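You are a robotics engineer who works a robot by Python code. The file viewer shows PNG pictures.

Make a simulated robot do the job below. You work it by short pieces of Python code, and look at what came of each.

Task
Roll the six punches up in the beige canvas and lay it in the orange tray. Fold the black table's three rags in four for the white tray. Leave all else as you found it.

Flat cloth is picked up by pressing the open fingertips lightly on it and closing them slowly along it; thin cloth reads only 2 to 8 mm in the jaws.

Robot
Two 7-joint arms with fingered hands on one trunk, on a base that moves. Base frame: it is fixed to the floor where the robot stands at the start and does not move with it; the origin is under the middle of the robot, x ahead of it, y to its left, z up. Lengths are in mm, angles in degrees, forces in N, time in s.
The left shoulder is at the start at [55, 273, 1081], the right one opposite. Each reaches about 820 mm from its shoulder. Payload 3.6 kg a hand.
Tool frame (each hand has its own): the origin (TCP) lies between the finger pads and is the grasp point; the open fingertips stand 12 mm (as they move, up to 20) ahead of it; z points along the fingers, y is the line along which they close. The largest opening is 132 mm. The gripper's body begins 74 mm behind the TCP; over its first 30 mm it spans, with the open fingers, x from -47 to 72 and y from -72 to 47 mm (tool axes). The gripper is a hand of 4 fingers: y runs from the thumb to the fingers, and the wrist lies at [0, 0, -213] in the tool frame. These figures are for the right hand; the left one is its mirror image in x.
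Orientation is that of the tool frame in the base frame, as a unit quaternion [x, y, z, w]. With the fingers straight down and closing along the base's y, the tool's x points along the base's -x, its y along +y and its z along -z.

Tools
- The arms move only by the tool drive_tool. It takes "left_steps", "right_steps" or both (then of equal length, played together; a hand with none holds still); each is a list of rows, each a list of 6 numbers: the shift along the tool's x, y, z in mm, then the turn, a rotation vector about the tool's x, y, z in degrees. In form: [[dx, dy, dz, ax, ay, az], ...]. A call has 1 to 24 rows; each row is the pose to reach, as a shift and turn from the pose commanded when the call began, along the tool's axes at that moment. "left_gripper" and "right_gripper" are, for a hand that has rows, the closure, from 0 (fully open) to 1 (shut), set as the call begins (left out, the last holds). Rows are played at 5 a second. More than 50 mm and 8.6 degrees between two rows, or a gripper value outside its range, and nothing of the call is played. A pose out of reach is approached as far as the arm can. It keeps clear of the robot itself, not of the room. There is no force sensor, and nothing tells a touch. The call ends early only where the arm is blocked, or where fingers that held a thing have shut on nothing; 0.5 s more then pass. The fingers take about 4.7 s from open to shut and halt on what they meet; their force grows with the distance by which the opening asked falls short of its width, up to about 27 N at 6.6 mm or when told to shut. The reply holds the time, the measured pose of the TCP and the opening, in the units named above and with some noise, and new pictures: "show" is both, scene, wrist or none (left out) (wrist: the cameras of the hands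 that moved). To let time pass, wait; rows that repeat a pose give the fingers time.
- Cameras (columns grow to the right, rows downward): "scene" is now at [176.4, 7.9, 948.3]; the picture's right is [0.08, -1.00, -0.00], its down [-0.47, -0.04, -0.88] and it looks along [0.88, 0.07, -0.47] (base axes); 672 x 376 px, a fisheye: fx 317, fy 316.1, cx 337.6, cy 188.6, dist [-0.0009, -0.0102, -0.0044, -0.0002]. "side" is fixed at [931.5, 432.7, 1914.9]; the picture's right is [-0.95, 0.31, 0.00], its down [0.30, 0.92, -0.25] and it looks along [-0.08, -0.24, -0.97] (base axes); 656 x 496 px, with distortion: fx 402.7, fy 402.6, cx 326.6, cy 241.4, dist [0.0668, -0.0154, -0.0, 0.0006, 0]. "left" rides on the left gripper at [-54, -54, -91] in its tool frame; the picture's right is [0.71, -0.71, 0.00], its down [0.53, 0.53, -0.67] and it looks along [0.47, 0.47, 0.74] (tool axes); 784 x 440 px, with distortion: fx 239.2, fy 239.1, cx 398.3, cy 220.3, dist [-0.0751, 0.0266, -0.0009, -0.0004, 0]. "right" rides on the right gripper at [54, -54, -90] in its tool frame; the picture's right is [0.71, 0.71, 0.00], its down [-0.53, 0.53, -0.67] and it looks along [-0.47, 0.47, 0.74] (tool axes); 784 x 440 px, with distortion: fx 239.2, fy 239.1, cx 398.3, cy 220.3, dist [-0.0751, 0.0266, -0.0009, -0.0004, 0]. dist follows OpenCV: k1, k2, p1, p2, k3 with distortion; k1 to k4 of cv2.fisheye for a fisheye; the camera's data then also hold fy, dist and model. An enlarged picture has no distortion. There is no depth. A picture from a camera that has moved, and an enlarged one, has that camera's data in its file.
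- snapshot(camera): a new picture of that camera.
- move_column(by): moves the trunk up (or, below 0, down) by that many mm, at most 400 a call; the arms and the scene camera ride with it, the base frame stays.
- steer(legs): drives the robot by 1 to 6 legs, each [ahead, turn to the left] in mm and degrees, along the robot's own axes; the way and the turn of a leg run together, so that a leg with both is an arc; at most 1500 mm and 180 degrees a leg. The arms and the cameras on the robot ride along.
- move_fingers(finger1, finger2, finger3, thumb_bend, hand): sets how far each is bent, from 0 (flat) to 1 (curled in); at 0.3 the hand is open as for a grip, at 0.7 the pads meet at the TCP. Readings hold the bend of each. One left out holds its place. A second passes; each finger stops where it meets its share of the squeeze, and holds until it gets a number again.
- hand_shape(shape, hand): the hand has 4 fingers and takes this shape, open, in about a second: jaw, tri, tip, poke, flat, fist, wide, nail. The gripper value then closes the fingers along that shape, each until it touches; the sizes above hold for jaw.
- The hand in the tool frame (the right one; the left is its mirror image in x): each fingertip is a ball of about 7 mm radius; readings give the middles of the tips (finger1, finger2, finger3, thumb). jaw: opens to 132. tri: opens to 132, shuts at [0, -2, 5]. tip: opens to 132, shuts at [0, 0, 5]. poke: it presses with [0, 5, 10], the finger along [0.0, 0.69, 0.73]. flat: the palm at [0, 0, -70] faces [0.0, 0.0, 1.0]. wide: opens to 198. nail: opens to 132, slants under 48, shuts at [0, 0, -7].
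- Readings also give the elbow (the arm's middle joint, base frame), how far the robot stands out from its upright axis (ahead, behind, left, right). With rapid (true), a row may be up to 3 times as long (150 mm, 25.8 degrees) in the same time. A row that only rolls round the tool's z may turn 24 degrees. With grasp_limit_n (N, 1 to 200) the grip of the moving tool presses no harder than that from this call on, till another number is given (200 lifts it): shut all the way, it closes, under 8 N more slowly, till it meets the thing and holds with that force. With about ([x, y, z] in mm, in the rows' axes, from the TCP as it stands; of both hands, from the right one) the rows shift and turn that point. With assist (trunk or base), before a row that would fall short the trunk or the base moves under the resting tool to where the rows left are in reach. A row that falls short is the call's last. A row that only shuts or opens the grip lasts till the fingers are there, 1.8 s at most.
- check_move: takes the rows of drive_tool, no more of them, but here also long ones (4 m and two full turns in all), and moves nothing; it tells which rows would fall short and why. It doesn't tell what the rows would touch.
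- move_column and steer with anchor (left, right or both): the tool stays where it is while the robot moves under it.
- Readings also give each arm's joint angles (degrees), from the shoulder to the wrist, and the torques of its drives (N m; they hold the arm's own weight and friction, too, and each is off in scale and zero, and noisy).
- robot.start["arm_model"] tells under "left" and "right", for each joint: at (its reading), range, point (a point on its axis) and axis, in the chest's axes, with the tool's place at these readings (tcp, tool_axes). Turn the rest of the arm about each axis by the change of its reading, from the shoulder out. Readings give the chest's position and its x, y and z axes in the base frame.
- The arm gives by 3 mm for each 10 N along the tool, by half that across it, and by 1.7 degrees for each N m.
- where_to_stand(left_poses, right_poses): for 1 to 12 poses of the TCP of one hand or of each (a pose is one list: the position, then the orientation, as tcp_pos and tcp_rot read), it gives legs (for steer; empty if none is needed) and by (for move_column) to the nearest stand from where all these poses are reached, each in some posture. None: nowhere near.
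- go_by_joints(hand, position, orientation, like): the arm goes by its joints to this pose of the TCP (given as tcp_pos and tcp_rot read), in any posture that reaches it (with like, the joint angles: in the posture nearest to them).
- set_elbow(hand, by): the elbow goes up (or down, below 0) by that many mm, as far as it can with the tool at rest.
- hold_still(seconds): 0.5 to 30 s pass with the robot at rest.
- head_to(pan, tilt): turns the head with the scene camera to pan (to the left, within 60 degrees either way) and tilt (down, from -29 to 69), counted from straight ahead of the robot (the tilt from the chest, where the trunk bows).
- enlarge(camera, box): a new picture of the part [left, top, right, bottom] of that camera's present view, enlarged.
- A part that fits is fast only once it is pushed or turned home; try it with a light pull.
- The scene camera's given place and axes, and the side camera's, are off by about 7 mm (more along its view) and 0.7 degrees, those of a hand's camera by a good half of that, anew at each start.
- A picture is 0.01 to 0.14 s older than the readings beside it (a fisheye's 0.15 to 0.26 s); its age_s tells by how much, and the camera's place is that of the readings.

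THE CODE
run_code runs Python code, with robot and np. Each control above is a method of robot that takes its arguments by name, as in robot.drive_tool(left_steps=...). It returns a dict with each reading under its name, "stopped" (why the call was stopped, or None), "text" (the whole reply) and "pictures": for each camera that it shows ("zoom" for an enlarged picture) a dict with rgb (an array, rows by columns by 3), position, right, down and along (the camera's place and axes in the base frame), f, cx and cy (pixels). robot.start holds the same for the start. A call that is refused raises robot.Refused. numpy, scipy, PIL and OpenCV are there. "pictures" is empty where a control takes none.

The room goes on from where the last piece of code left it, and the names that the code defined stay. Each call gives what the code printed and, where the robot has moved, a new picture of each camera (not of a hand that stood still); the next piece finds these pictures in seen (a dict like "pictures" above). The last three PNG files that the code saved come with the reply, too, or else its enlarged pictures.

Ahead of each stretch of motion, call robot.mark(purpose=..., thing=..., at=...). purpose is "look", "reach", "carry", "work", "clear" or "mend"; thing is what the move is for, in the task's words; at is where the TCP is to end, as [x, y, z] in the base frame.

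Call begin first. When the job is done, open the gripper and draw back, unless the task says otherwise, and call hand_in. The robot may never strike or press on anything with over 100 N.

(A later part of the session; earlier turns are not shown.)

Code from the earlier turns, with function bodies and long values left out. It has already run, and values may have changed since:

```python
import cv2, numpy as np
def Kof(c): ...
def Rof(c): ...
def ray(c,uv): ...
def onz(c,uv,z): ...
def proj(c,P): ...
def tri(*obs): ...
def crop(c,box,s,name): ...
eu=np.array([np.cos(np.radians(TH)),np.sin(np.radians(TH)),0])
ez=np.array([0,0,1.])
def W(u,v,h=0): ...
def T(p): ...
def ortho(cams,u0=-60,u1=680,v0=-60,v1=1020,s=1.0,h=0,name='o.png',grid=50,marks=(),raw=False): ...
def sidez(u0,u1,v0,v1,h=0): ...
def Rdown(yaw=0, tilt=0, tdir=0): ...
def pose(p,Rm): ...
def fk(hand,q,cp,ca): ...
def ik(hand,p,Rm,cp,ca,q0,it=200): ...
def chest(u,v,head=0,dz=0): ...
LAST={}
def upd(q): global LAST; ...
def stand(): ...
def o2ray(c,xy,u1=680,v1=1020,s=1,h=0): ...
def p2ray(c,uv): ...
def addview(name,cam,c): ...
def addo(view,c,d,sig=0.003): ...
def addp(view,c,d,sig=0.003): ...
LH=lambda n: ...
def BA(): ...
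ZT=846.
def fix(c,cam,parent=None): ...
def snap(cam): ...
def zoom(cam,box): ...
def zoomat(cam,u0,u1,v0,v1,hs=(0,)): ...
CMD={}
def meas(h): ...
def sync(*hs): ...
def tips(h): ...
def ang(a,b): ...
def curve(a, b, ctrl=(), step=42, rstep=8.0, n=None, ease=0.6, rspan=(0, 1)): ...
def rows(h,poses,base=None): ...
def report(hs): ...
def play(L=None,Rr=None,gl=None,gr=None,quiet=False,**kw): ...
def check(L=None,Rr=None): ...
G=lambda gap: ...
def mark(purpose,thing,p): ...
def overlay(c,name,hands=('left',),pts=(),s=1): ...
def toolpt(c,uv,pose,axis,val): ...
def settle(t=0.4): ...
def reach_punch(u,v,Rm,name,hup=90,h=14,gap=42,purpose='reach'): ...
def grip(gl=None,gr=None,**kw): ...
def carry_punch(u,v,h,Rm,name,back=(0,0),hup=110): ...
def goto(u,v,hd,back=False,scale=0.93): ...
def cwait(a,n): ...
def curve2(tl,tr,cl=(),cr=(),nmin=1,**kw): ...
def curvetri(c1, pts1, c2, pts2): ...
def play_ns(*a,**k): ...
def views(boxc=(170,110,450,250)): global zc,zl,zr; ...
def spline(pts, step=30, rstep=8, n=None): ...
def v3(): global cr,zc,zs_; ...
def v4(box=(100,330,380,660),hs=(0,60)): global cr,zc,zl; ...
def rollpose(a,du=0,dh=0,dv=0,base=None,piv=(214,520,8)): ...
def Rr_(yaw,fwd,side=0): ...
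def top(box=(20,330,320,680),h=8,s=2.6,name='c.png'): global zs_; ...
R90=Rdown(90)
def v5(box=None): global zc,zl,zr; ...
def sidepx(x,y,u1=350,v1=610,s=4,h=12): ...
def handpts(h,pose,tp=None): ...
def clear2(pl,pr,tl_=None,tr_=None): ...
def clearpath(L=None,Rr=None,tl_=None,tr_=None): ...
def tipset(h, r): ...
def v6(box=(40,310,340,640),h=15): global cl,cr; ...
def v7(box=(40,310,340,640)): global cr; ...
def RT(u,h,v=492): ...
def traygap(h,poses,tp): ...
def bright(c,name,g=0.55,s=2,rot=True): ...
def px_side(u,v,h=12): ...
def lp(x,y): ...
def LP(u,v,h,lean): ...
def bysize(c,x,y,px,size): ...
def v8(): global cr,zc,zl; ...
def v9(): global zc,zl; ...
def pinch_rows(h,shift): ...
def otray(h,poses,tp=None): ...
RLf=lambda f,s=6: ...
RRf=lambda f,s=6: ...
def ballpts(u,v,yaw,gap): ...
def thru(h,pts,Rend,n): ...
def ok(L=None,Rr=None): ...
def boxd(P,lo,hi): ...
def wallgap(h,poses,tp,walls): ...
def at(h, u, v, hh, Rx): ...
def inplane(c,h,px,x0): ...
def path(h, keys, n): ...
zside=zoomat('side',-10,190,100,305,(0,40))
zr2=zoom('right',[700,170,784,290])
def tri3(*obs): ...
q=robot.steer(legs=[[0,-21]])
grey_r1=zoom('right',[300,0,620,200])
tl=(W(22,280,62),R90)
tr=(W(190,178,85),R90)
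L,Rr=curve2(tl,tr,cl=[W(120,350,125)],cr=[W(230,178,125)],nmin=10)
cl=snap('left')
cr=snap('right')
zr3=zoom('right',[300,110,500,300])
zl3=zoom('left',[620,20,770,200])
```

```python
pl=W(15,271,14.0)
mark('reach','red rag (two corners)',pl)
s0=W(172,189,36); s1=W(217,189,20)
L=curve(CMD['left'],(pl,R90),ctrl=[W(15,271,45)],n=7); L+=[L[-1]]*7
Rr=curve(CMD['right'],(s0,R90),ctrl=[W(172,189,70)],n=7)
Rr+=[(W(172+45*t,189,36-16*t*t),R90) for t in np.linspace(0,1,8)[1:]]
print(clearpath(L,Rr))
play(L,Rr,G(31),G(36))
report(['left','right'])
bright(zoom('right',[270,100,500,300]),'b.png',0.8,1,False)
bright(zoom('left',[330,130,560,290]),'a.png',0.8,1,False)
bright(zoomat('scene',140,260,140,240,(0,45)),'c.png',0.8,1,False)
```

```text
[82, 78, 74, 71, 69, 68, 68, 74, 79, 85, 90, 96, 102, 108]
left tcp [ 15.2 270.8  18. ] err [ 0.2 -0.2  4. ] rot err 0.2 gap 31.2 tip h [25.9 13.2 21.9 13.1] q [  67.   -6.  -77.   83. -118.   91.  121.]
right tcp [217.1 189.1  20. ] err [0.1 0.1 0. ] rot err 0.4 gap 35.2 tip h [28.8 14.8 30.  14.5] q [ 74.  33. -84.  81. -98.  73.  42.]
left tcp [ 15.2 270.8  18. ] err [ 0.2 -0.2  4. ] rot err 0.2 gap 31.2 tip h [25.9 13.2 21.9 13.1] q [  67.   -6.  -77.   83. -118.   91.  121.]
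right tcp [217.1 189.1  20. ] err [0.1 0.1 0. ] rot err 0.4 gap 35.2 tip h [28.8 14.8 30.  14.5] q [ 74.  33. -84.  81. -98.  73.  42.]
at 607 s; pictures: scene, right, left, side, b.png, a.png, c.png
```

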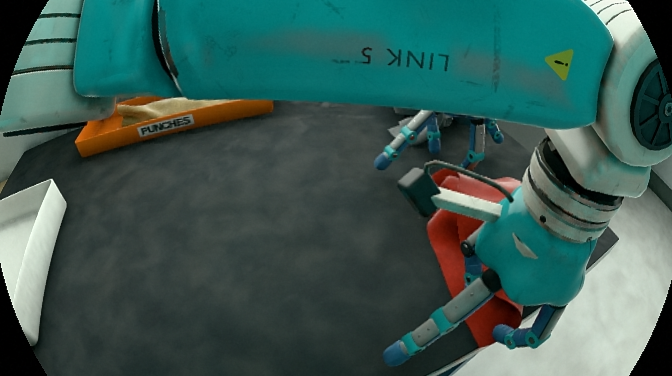

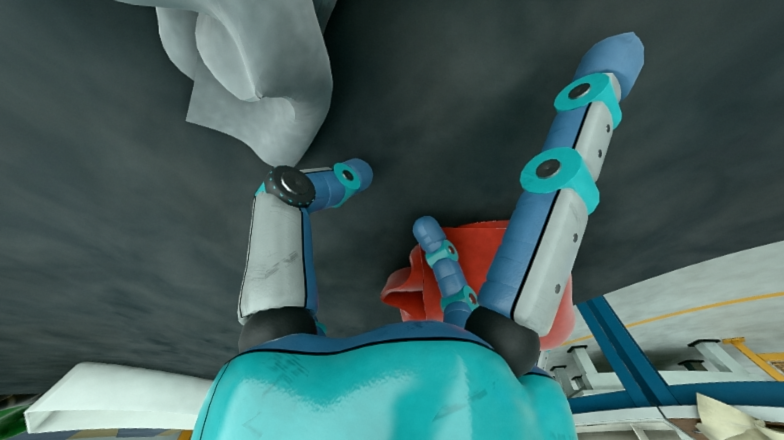

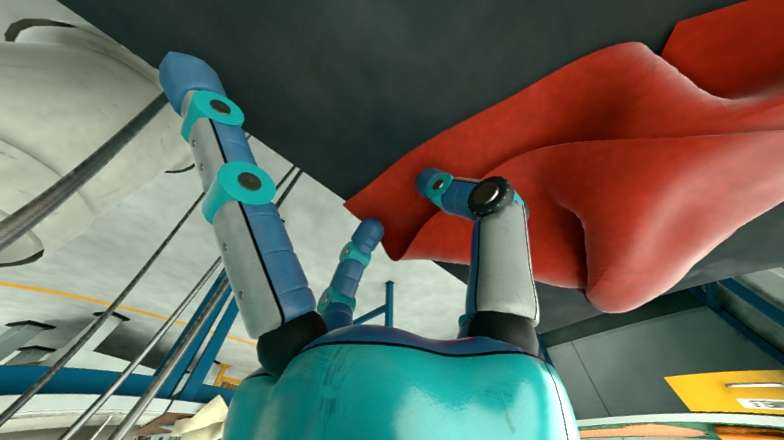

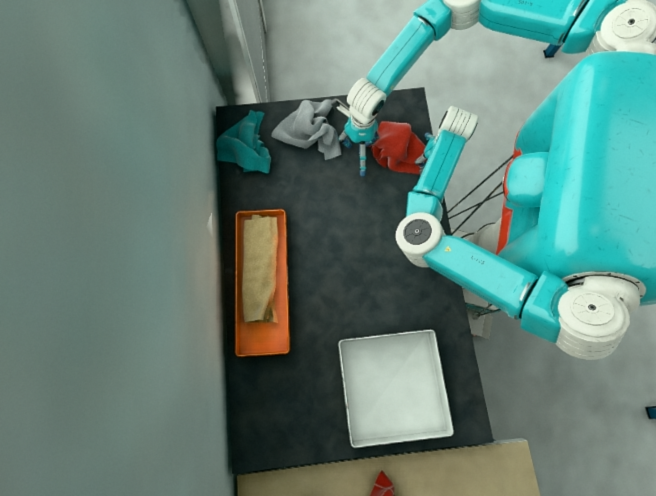

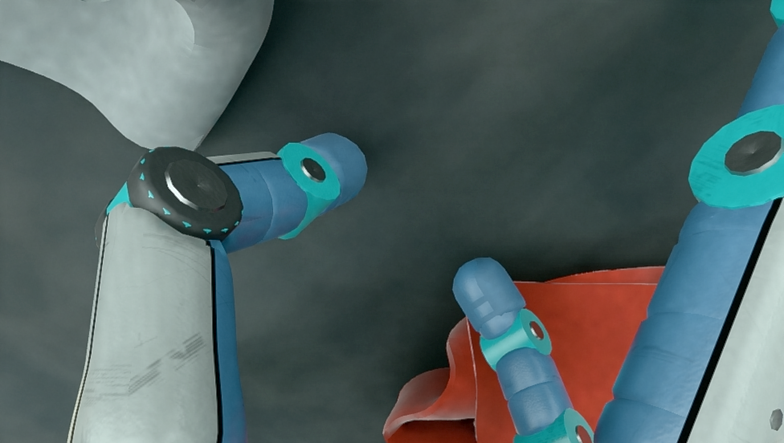

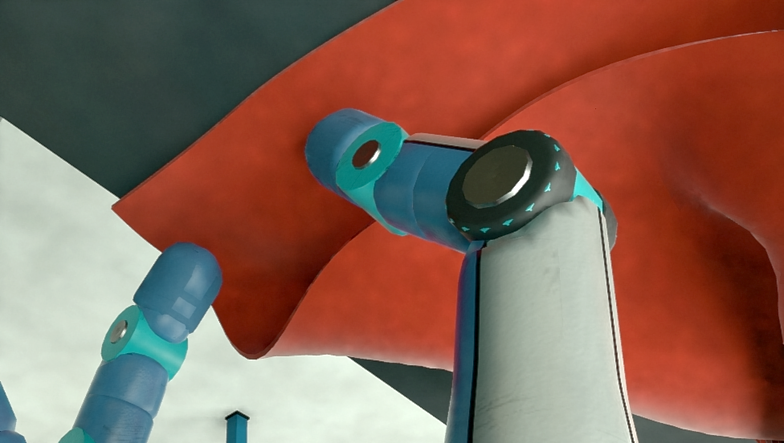

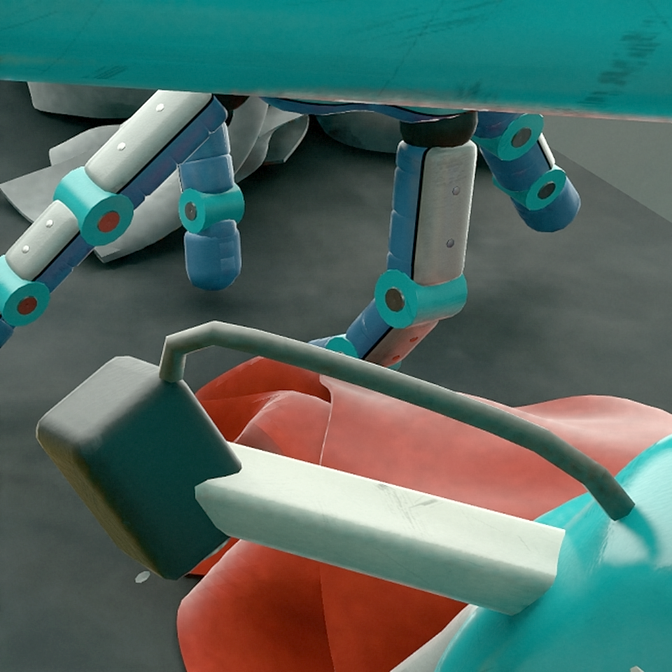

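```python
pl=W(15,271,14.8)
mark('reach','red rag (front corner)',pl)
Rr=curve(CMD['right'],(W(250,150,90),R90),ctrl=[W(230,185,55)],n=8)
play([(pl,R90)]*8,Rr,1.0,G(50))
report(['left']); print(LAST['left_fingertips'])
bright(zoom('left',[330,130,560,290]),'a.png',0.8,1,False)
L=curve((pl,R90),(W(45,290,90),R90),ctrl=[W(16,272,50)],n=6)
play_ns(L,None)
report(['left'])
bright(zoom('left',[300,100,650,380]),'b.png',0.8,1,False)
```

```text
STOPPED: stopped in row 6 (left hand): the held thing left the tool; the commanded pose is now the measured one
left tcp [ 15.  270.7  19. ] err [ 0.  -0.3  4.2] rot err 0.2 gap 0.0 tip h [28.1 13.6 26.9 13.3] q [  67.   -6.  -77.   84. -118.   91.  121.]
right tcp [238.9 167.9  69.2] err [-11.1  17.9 -20.8] rot err 0.2 gap 48.8 tip h [78.1 63.5 79.1 64.3] q [ 78.  35. -82.  77. -93.  77.  37.]
t: 608.8
left_tcp_pos: [489.5, 69.8, 865.0]
left_tcp_rot: [-0.631, 0.776, -0.001, -0.001]
left_finger_gap: 0.0
left_shape: tip
left_bend: [0.06, 0.7, 0.06, 0.7]
left_fingertips: [[-95.8, -0.3, -9.4], [0.6, 6.6, 5.4], [95.1, -0.3, -7.6], [0.2, -5.0, 5.7]]
left_joint angles: [67.4, -6.1, -77.3, 83.5, -118.1, 91.1, 121.2]
left_joint torques: [12.16, -0.32, 4.55, 0.98, -0.44, -0.07, 0.18]
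left_elbow: [666.1, 298.9, 1087.1]
right_tcp_pos: [687.4, -77.0, 915.2]
right_tcp_rot: [-0.629, 0.778, -0.001, 0.001]
right_finger_gap: 48.8
right_shape: tip
right_bend: [0.05, 0.55, 0.05, 0.55]
right_fingertips:
Traceback (most recent call last):
  File "code262", line 5, in <module>
    play([(pl,R90)]*8,Rr,1.0,G(50))
    ~~~~^^^^^^^^^^^^^^^^^^^^^^^^^^^
  File "code12", line 59, in play
    report(tr);print(q['text'][:600]);sync(*tr);raise RuntimeError('stopped: '+str(q['stopped']))
                                                ^^^^^^^^^^^^^^^^^^^^^^^^^^^^^^^^^^^^^^^^^^^^^^^^^
RuntimeError: stopped: stopped in row 6 (left hand): the held thing left the tool; the commanded pose is now the measured one
at 609 s; pictures: scene, right, left, side
```

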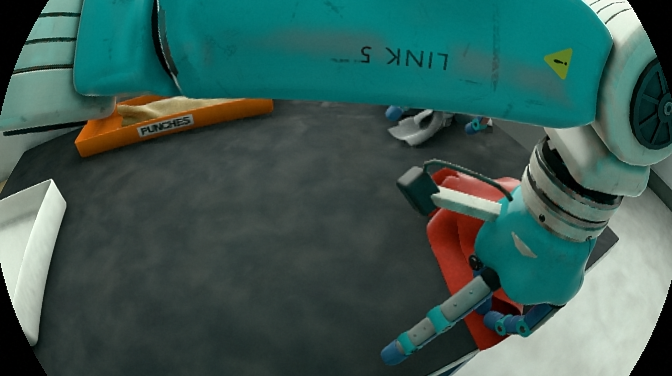

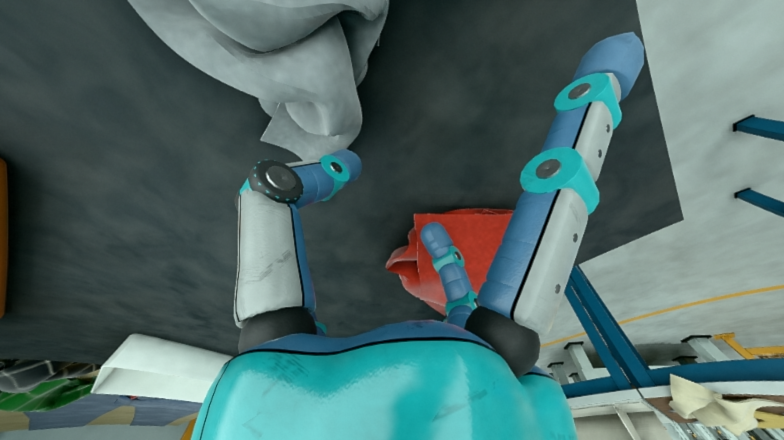

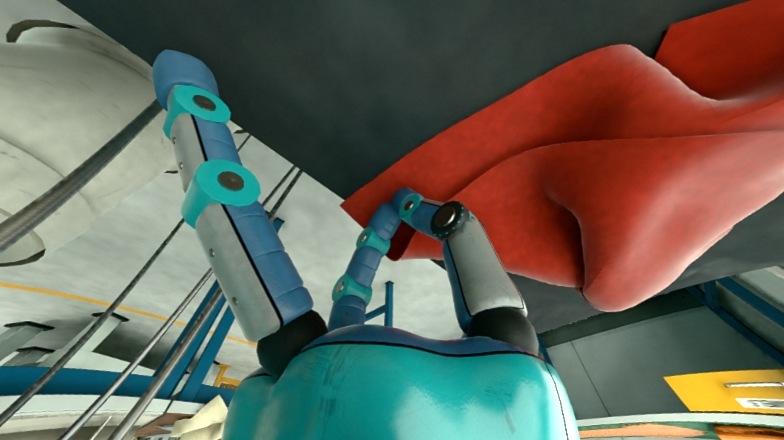

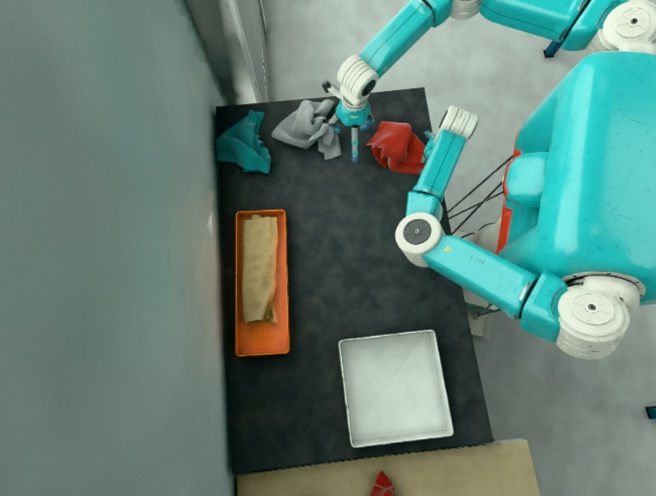

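```python
zr4=zoom('right',[370,180,490,290]); bright(zr4,'a.png',0.8,1,False)
zside2=zoomat('side',120,220,130,270,(0,40)); bright(zside2,'c.png',0.8,1,False)
bright(zoom('left',[320,150,480,280]),'b.png',0.8,1,False)
```

```text
at 609 s; pictures: a.png, c.png, b.png
```

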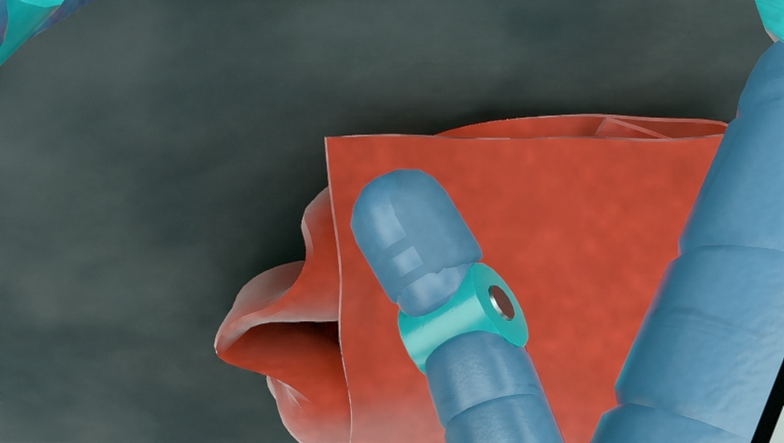

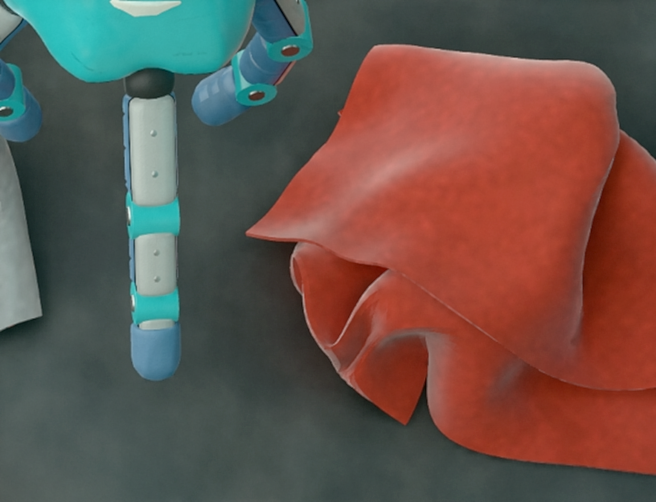

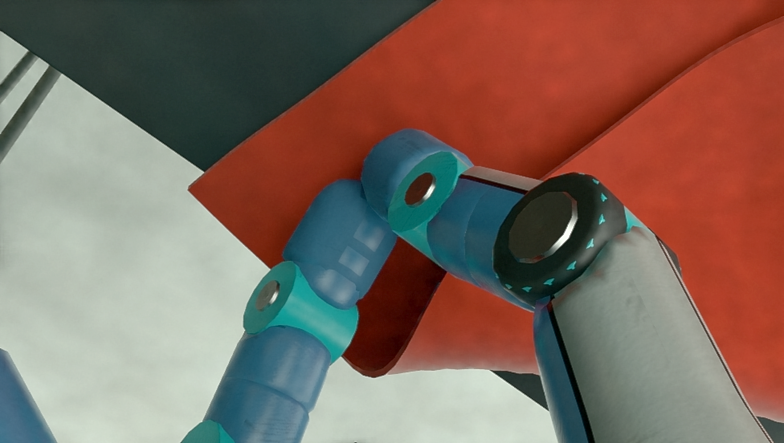

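```python
print('K2',tri3((zr4,(325,137)),(zside2,(247,234))))
print('lobe top',tri3((zr4,(303,215)),(zside2,(292,255))))
print('edge at lobe',tri3((zr4,(330,200)),(zside2,(300,241))),'edge kink',tri3((zr4,(342,345)),(zside2,(388,268))))
cr=snap('right'); ortho([cr],130,230,130,250,7,24,'b.png',10)
```

```text
K2 (array([196.4, 191. ,  17.2]), [1.9, 1.9])
lobe top (array([185.4, 204.9,  23.5]), [4.3, 4.3])
edge at lobe (array([182.1, 199.3,  21.1]), [4.9, 4.9]) edge kink (array([156.6, 219.5,  34.6]), [5.2, 5.2])
at 609 s; pictures: b.png
```

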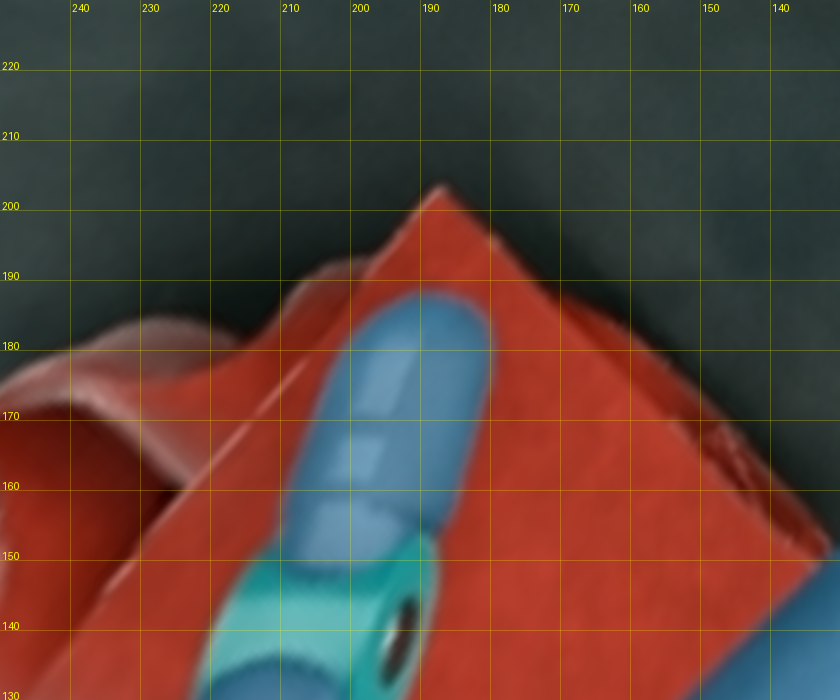

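```python
import time, inspect
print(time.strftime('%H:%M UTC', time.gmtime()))
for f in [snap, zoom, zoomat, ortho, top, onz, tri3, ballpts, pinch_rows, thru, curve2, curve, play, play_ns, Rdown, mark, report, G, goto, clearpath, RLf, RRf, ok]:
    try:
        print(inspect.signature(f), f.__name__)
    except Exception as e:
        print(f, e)
report()
```

```text
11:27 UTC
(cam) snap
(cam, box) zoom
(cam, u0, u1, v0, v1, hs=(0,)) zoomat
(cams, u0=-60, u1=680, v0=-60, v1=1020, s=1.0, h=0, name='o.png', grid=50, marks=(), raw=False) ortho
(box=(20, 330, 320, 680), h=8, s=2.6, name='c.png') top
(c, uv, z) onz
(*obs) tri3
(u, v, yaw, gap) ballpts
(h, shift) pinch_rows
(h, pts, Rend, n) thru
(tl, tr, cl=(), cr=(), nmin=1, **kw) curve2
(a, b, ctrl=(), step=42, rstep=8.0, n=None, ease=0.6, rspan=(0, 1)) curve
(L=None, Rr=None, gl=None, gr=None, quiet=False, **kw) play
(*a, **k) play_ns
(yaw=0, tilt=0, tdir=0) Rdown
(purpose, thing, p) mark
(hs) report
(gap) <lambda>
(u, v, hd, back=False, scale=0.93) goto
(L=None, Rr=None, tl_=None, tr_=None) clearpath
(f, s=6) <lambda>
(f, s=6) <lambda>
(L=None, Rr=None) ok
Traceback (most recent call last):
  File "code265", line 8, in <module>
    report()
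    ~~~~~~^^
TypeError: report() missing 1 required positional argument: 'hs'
at 609 s; pictures: none, as the robot has not moved
```

```python
report(['left','right'])
for c in ['scene','side','left','right']:
    snap(c)
```

```text
left tcp [ 15.  270.7  19. ] err [0. 0. 0.] rot err 0.0 gap 0.0 tip h [28.1 13.6 26.9 13.3] q [  67.   -6.  -77.   84. -118.   91.  121.]
right tcp [238.9 167.9  69.2] err [0. 0. 0.] rot err 0.0 gap 48.8 tip h [78.1 63.5 79.1 64.3] q [ 78.  35. -82.  77. -93.  77.  37.]
at 609 s; pictures: none, as the robot has not moved
```

```python
top((-60,330,30,380),h=10,s=2.6,name='a.png')
zsc=zoomat('scene',-30,260,60,330,hs=(0,40)); bright(zsc,'b.png',0.6,1,False)
cr_=snap('right'); bright(cr_,'c.png',0.6,2,False)
print(zsc['rgb'].shape)
```

```text
(672, 672, 3)
at 609 s; pictures: a.png, b.png, c.png
```

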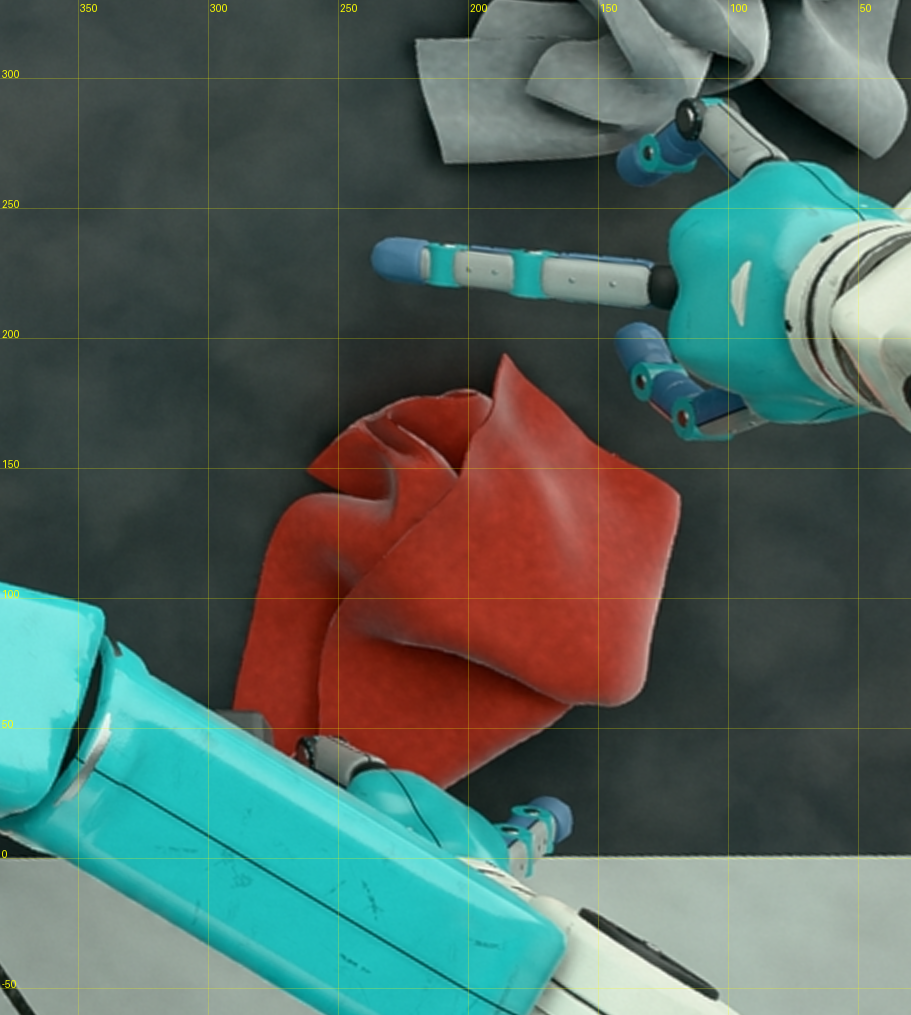

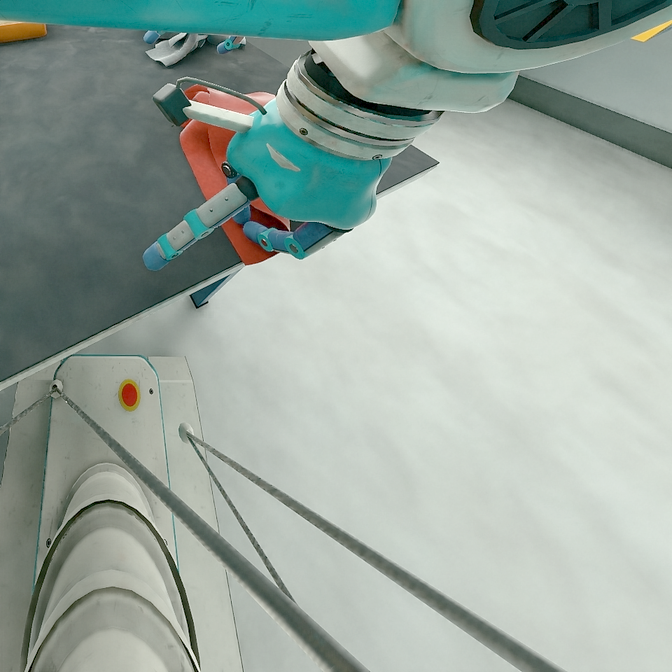

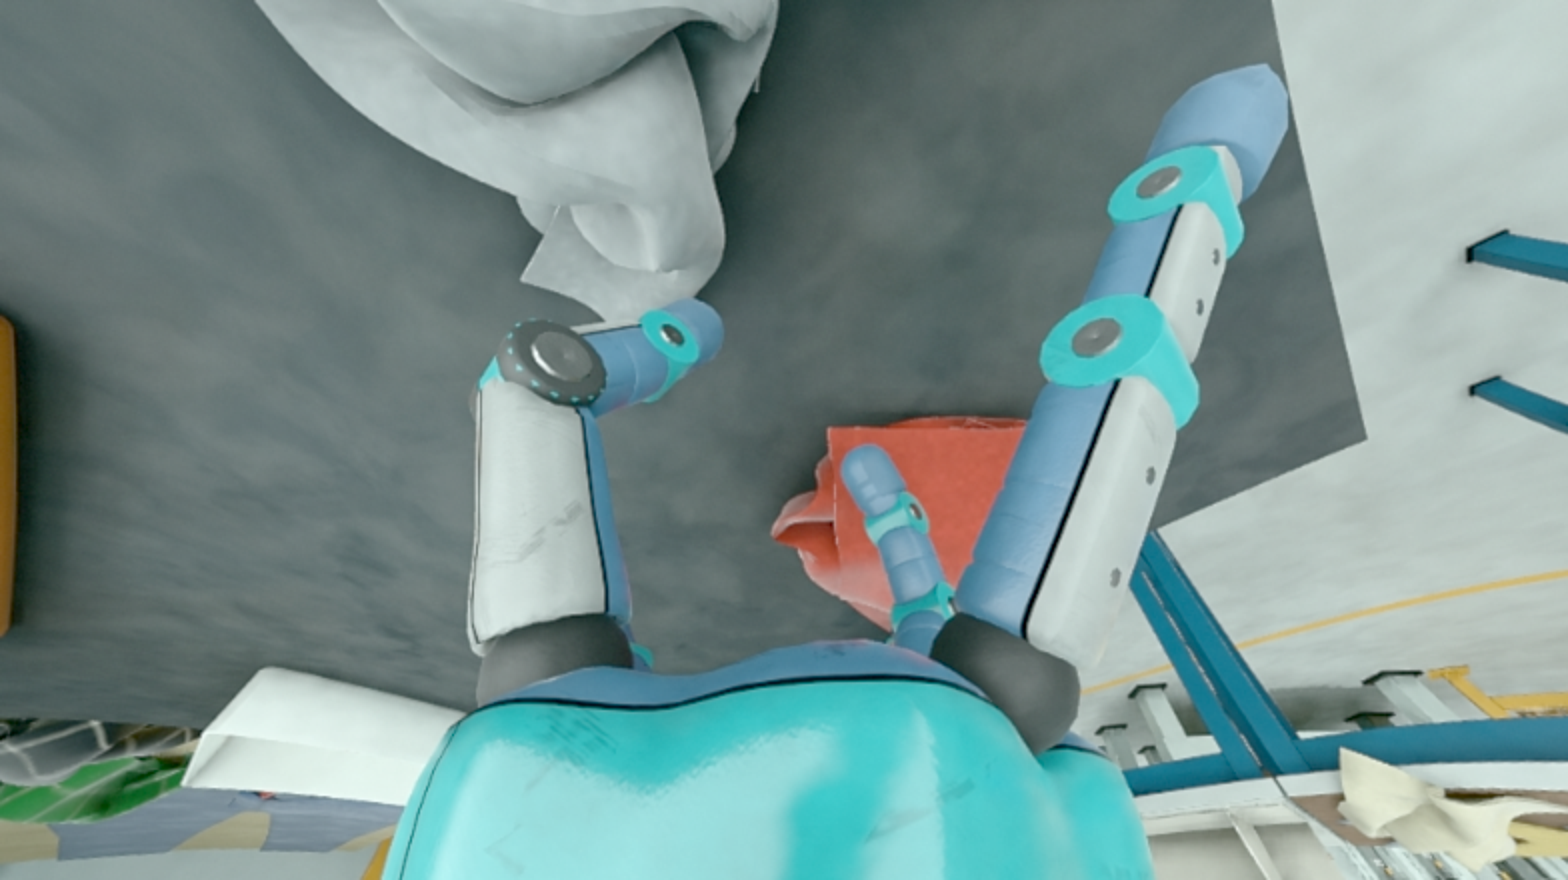

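```python
zr=zoom('right',[370,185,520,300]); bright(zr,'a.png',0.7,1,False)
print(zr['rgb'].shape, T(zr['position']))
zs=zoomat('side',110,220,110,270); ortho(zs,110,220,110,270,6,22,'b.png',grid=10)
zl=snap('left'); bright(zl,'c.png',0.6,2,False); print(T(zl['position']), T(zs['position']))
```

```text
(443, 784, 3) [294.9 111.4 163.6]
[ 70.9 326.7 111.8] [ 372.2  719.8 1058.3]
at 609 s; pictures: a.png, b.png, c.png
```

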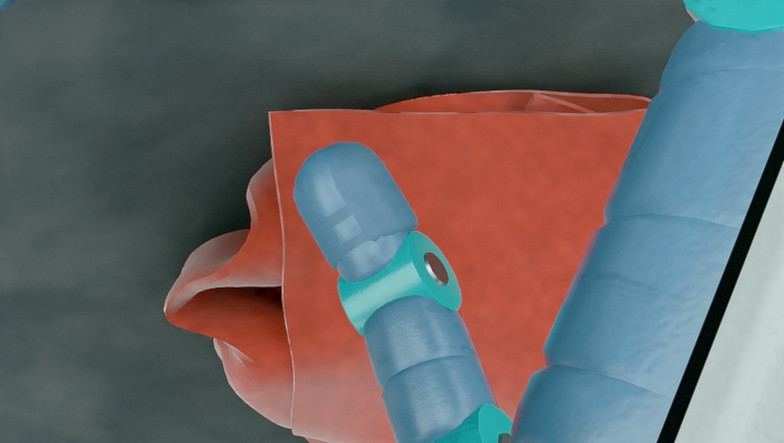

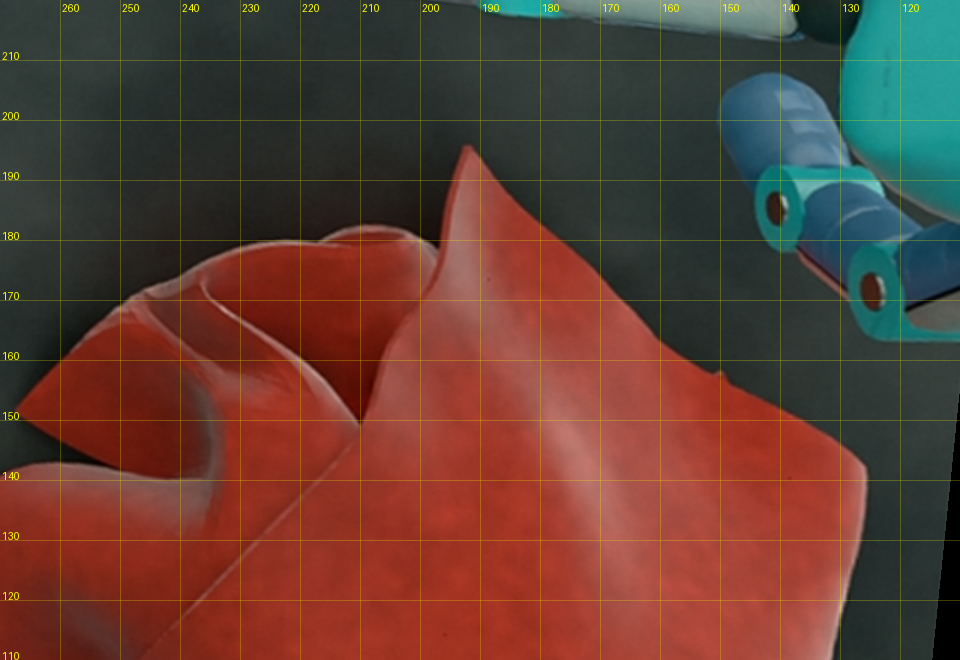

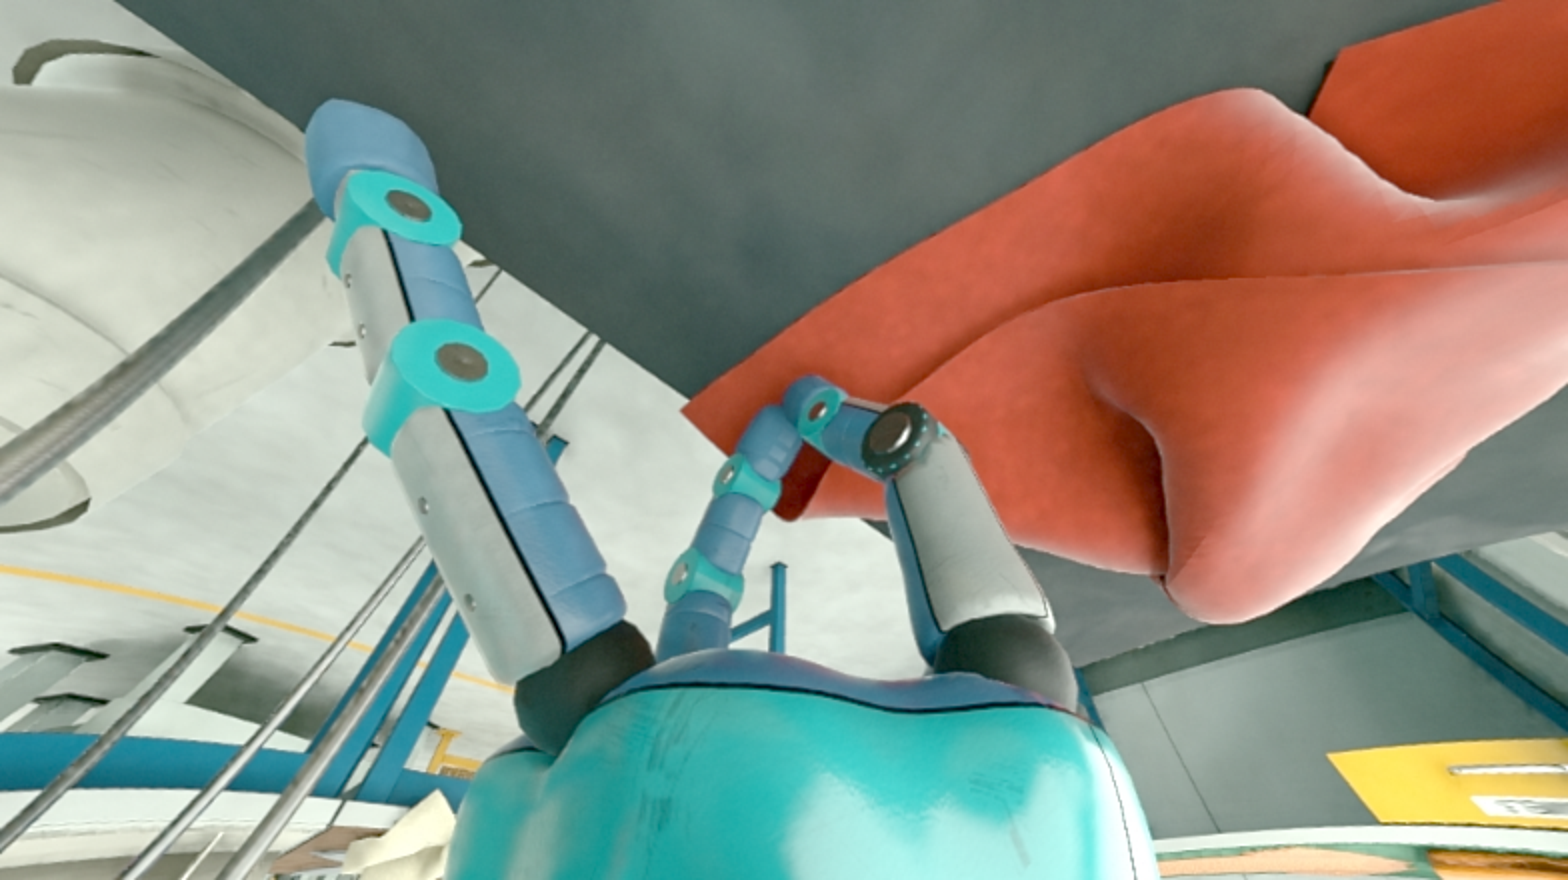

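```python
edge_side=np.array([(196,192.3),(187,184),(176,171.5),(164,161),(157,148),(143,127)])  # at plane h=22
Cs=T(zs['position'])
def side_app(p,h0=22):
    p=np.array(p); return (Cs+(p-Cs)*(Cs[2]-h0)/(Cs[2]-p[2]))[:2]
def dist_poly(q,poly):
    best=None
    for a,b in zip(poly[:-1],poly[1:]):
        t=np.clip((q-a)@(b-a)/((b-a)@(b-a)),0,1); d=np.linalg.norm(q-a-t*(b-a))
        if best is None or d<best: best=d
    return best
for px in [(269,112),(320,110),(370,111),(420,113),(480,113),(560,113),(640,110)]:
    r=[(dist_poly(side_app(T(onz(zr,px,ZT+h))),edge_side),h) for h in np.arange(0,45,0.5)]
    d,h=min(r); print(px,round(d,1),T(onz(zr,px,ZT+h)))
for px in [(378,108),(440,95),(530,90),(640,97)]:
    print(px,[T(onz(zr,px,ZT+h)) for h in (4,10,16)])
```

```text
(269, 112) 3.5 [198.2 191.5  17. ]
(320, 110) 0.1 [189.8 184.1  15.5]
(370, 111) 0.2 [182.3 176.5  16. ]
(420, 113) 0.0 [175.1 168.9  17. ]
(480, 113) 0.2 [165.5 160.   16.5]
(560, 113) 0.0 [156.7 147.   20. ]
(640, 110) 0.3 [148.2 134.4  22.5]
(378, 108) [array([172.6, 179.9,   4. ]), array([177.2, 177.3,  10. ]), array([181.8, 174.8,  16. ])]
(440, 95) [array([165.6, 167.5,   4. ]), array([170.5, 165.4,  10. ]), array([175.3, 163.3,  16. ])]
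(530, 90) [array([152.3, 152.2,   4. ]), array([157.6, 150.6,  10. ]), array([163. , 149.1,  16. ])]
(640, 97) [array([132.6, 135.5,   4. ]), array([138.7, 134.6,  10. ]), array([144.8, 133.7,  16. ])]
at 609 s; pictures: none, as the robot has not moved
```

```python
def pose_inner(pin,Rm,gap,inner='finger'):
    # TCP such that the inner ball's centre is at pin (u,v,h told)
    s=1 if inner=='finger' else -1
    return (W(*pin)-Rm.apply([0,s*(gap/2+7),5.7]),Rm)
def balls(pose,gap):
    p,Rm=pose; return [T(p+Rm.apply([0,s*(gap/2+7),5.7])) for s in (1,-1)]
for hd,tl in [(10,24),(0,24),(-10,24),(10,30),(-10,30)]:
    Rm=Rdown(90+hd,tl,180+hd)
    pin=np.array([198,191.5,27])-26*np.array([np.cos(np.radians(hd)),np.sin(np.radians(hd)),0])
    ps=pose_inner(pin,Rm,28)
    path=curve(CMD['right'],ps,ctrl=[ps[0]+35*ez])
    print(hd,tl,T(ps[0]),balls(ps,28),ok(None,path)[:200])
print(robot.start['arm_model']['right'][5] if isinstance(robot.start['arm_model']['right'],list) else {k:(v if k!='joints' else [j['range'] for j in v]) for k,v in robot.start['arm_model']['right'].items()})
```

```text
10 24 [193.6 190.7  23.7] [array([172.4, 187. ,  27. ]), array([210.2, 193.6,   9.9])] every row is in reach
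right fingertips at the last pose, as now bent (base frame): [[648.0, -141.0, 878.0], [617.0, -44.0, 879.0], [655.0, 52.0, 879.0], [675.0, -46.0, 853.0]]

0 24 [193.5 191.5  23.7] [array([172. , 191.5,  27. ]), array([210.4, 191.5,   9.9])] every row is in reach
right fingertips at the last pose, as now bent (base frame): [[632.0, -139.0, 878.0], [618.0, -38.0, 879.0], [672.0, 50.0, 879.0], [675.0, -50.0, 853.0]]

-10 24 [193.6 192.3  23.7] [array([172.4, 196. ,  27. ]), array([210.2, 189.4,   9.9])] every row is in reach
right fingertips at the last pose, as now bent (base frame): [[616.0, -134.0, 878.0], [619.0, -32.0, 879.0], [688.0, 45.0, 879.0], [674.0, -54.0, 853.0]]

10 30 [193.1 190.6  21.4] [array([172.4, 187. ,  27. ]), array([208.2, 193.3,   6. ])] every row is in reach
right fingertips at the last pose, as now bent (base frame): [[649.0, -141.0, 876.0], [617.0, -44.0, 880.0], [656.0, 51.0, 877.0], [673.0, -46.0, 848.0]]

-10 30 [193.1 192.4  21.4] [array([172.4, 196. ,  27. ]), array([208.2, 189.7,   6. ])] every row is in reach
right fingertips at the last pose, as now bent (base frame): [[616.0, -134.0, 876.0], [620.0, -32.0, 880.0], [689.0, 44.0, 877.0], [671.0, -53.0, 848.0]]

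{'at': [118.99, 48.63, -86.73, 81.59, -60.98, 94.64, 147.09], 'range': [[-66.0, 170.0], [-23.0, 147.0], [-147.0, 147.0], [2.0, 144.0], [-164.0, 164.0], [-115.0, 115.0], [-172.0, 172.0]], 'point': [[18.8, -214.6, 1.4], [36.4, -273.8, 30.0], [106.2, -309.0, 81.4], [281.6, -364.8, 202.6], [350.3, -302.3, 229.1], [454.6, -138.1, 252.1], [458.7, -138.4, 197.3]], 'axis': [[-0.0003, -0.9553, 0.2955], [0.4854, -0.2585, -0.8352], [0.7458, -0.3761, 0.5499], [-0.5106, 0.2074, 0.8344], [0.5324, 0.8383, 0.1175], [-0.8381, 0.5415, -0.0662], [0.0757, -0.0047, -0.9971]], 'slides': [False, False, False, False, False, False, False], 'tcp': [470.7, -139.1, 39.9], 'tool_axes': [[-0.9971, -0.0021, -0.0757], [-0.0018, 1.0, -0.0049], [0.0757, -0.0047, -0.9971]]}
at 609 s; pictures: scene, side
```

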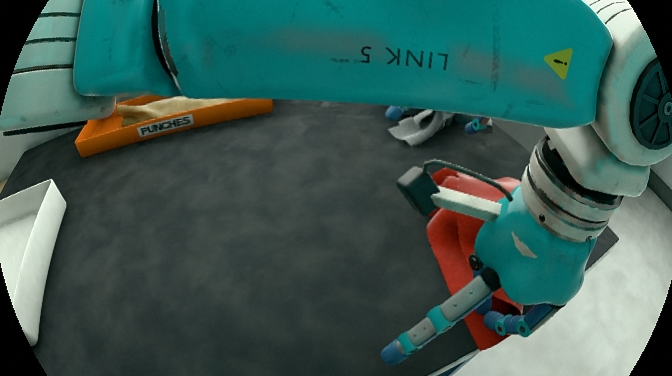

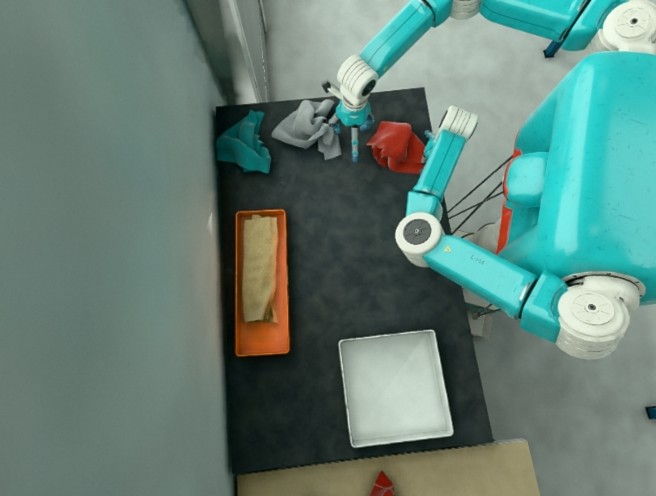

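```python
hd=8; Rk=Rdown(90+hd,24,180+hd)
pin=np.array([198,191.5,27.3])-25.5*np.array([np.cos(np.radians(hd)),np.sin(np.radians(hd)),0])
ps=pose_inner(pin,Rk,28)
path=curve(CMD['right'],ps,ctrl=[ps[0]+48*ez+4*eu,ps[0]+30*ez+2*eu],step=18,rstep=6,rspan=(0,0.7))
for p in path: print(T(p[0]),np.round(balls(p,28),0).tolist())
print(ok(None,path)[:60])
mark('reach','red rag',ps[0])
play(None,path,gr=G(28))
zr=zoom('right',[340,150,520,300]); bright(zr,'a.png',0.7,1,False)
zs=zoomat('side',110,240,110,270); ortho(zs,110,240,110,270,6,22,'b.png',grid=10)
print(T(tips('right')))
```

```text
[230.4 172.6  69.5] [[209.0, 172.0, 65.0], [251.0, 173.0, 62.0]]
[221.3 177.7  68.9] [[200.0, 177.0, 66.0], [241.0, 179.0, 60.0]]
[211.5 183.1  66.3] [[190.0, 181.0, 66.0], [231.0, 184.0, 56.0]]
[202.7 187.6  59.9] [[181.0, 185.0, 61.0], [221.0, 189.0, 48.0]]
[197.6 190.   50.1] [[176.0, 187.0, 53.0], [215.0, 192.0, 37.0]]
[195.1 190.9  37. ] [[174.0, 188.0, 40.0], [212.0, 193.0, 23.0]]
[194.  190.9  24. ] [[173.0, 188.0, 27.0], [211.0, 193.0, 10.0]]
every row is in reach
right fingertips at the last pose, as 
right tcp [194.1 190.9  24.2] err [ 0.1 -0.   0.2] rot err 0.3 gap 28.0 tip h [29.8 28.  31.9 11.3] q [ 77.  20. -86.  55. -84.  94.  20.]
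[[210.2  98.2  29.8]
 [173.2 187.9  28. ]
 [185.  285.1  31.9]
 [211.7 194.1  11.3]]
at 611 s; pictures: scene, right, side, a.png, b.png
```

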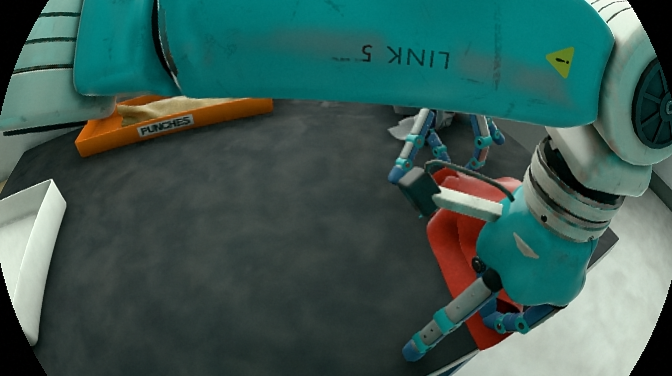

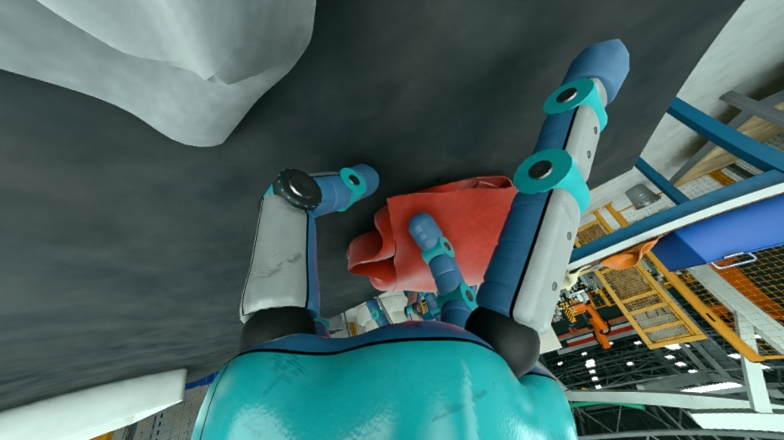

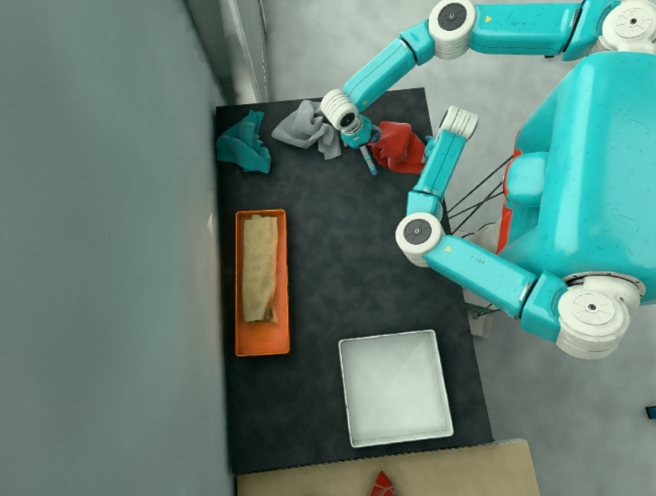

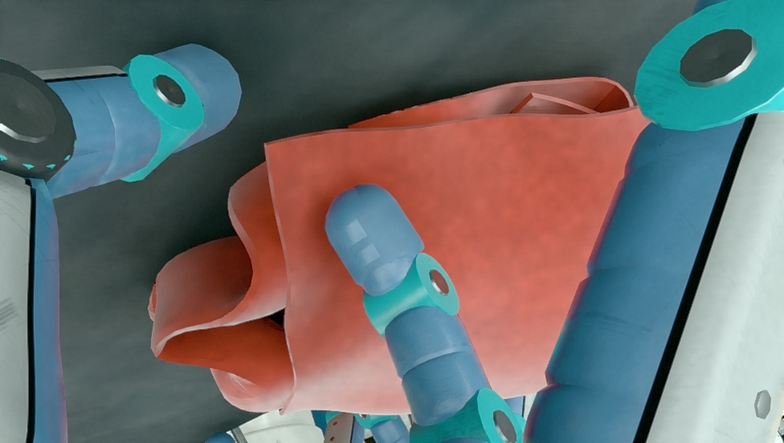

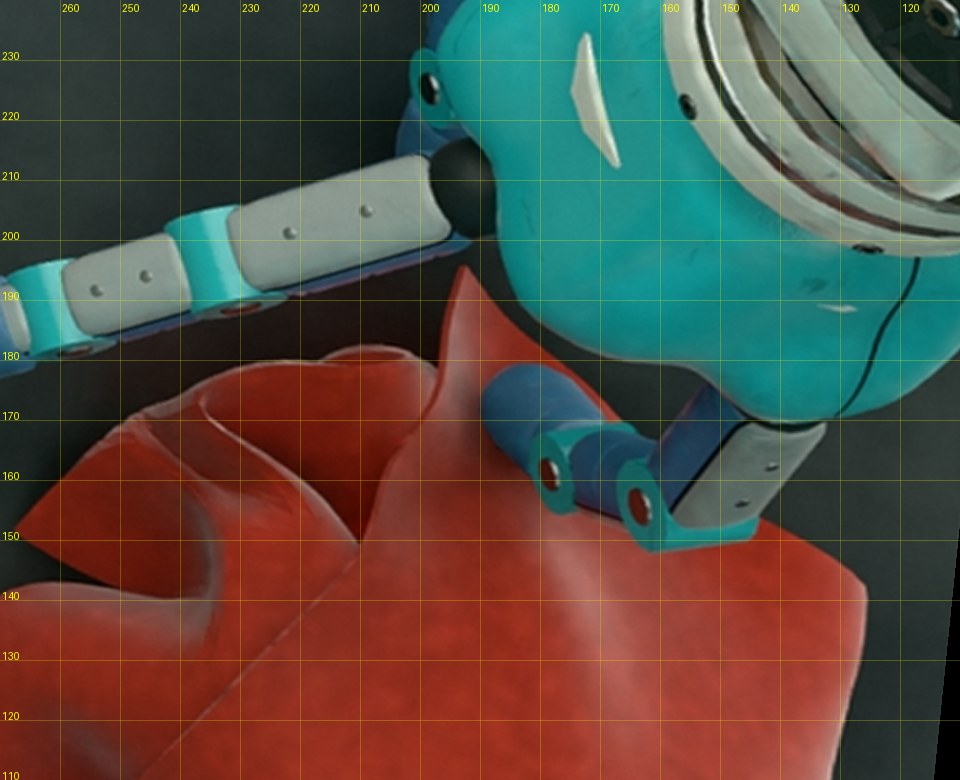

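```python
def tri(*obs):
    A=np.zeros((3,3)); b=np.zeros(3); rs=[]
    for c,px in obs:
        o=np.array(c['position'],float); d=ray(c,px)[0]; d=d/np.linalg.norm(d)
        M=np.eye(3)-np.outer(d,d); A+=M; b+=M@o; rs.append((o,M))
    p=np.linalg.solve(A,b); return np.round(T(p),1),[round(float(np.linalg.norm(M@(p-o))),1) for o,M in rs]
class Ray(dict): pass
def rayobs(o,p):  # pseudo camera from two table points
    o=W(*o);d=W(*p)-o;d/=np.linalg.norm(d);return o,d
def tri_r(*rays):
    A=np.zeros((3,3)); b=np.zeros(3)
    for o,d in rays:
        M=np.eye(3)-np.outer(d,d); A+=M; b+=M@o
    p=np.linalg.solve(A,b); return np.round(T(p),1),[round(float(np.linalg.norm((np.eye(3)-np.outer(d,d))@(p-o))),1) for o,d in rays]
def rr(c,px):
    d=ray(c,px)[0]; return np.array(c['position'],float),d/np.linalg.norm(d)
r_old=rayobs((294.9,111.4,163.6),(198.2,191.5,17))
r_new=rr(zr,(264,144)); r_side=rayobs(Cs,(196,192.3,22))
print(tri_r(r_old,r_new),tri_r(r_new,r_side),tri_r(r_old,r_side))
for h in (8,12,16,20): print(T(onz(zr,(264,144),ZT+h)))
print(proj(zr,tips('right')))
```

```text
(array([196.5, 193.1,  14.4]), [0.2, 0.2]) (array([196.6, 191.3,  16.5]), [2.1, 2.1]) (array([196.7, 190.9,  17.4]), [1.6, 1.6])
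[188.1 197.4   8. ]
[193.3 194.9  12. ]
[198.4 192.4  16. ]
[203.6 189.9  20. ]
[[ 917.4 -256.5]
 [ 371.1  224. ]
 [   9.1  425. ]
 [ 203.   100.2]]
at 611 s; pictures: none, as the robot has not moved
```

```python
ps1=pose_inner((175,189.5,21.6),Rk,13)
p0=CMD['right'][0]
path=[(p0+(ps1[0]-p0)*x,Rk) for x in (0.35,0.7,1,1)]
print(balls(ps1,13))
play_ns(None,path,gr=G(13))
zr=zoom('right',[340,150,520,300]); bright(zr,'a.png',0.7,1,False)
zs=zoomat('side',110,240,110,270); ortho(zs,110,240,110,270,6,22,'b.png',grid=10)
print(T(tips('right')))
```

```text
[array([175. , 189.5,  21.6]), array([199.4, 192.9,  10.6])]
right tcp [190.2 191.2  22.3] err [ 0.6 -0.3  1. ] rot err 0.3 gap 12.0 tip h [26.8 23.  28.3 16.1] q [ 77.  20. -86.  56. -84.  93.  21.]
[[204.3 100.9  26.8]
 [186.  190.9  23. ]
 [180.1 283.4  28.3]
 [197.8 191.6  16.1]]
at 612 s; pictures: scene, right, side, a.png, b.png
```

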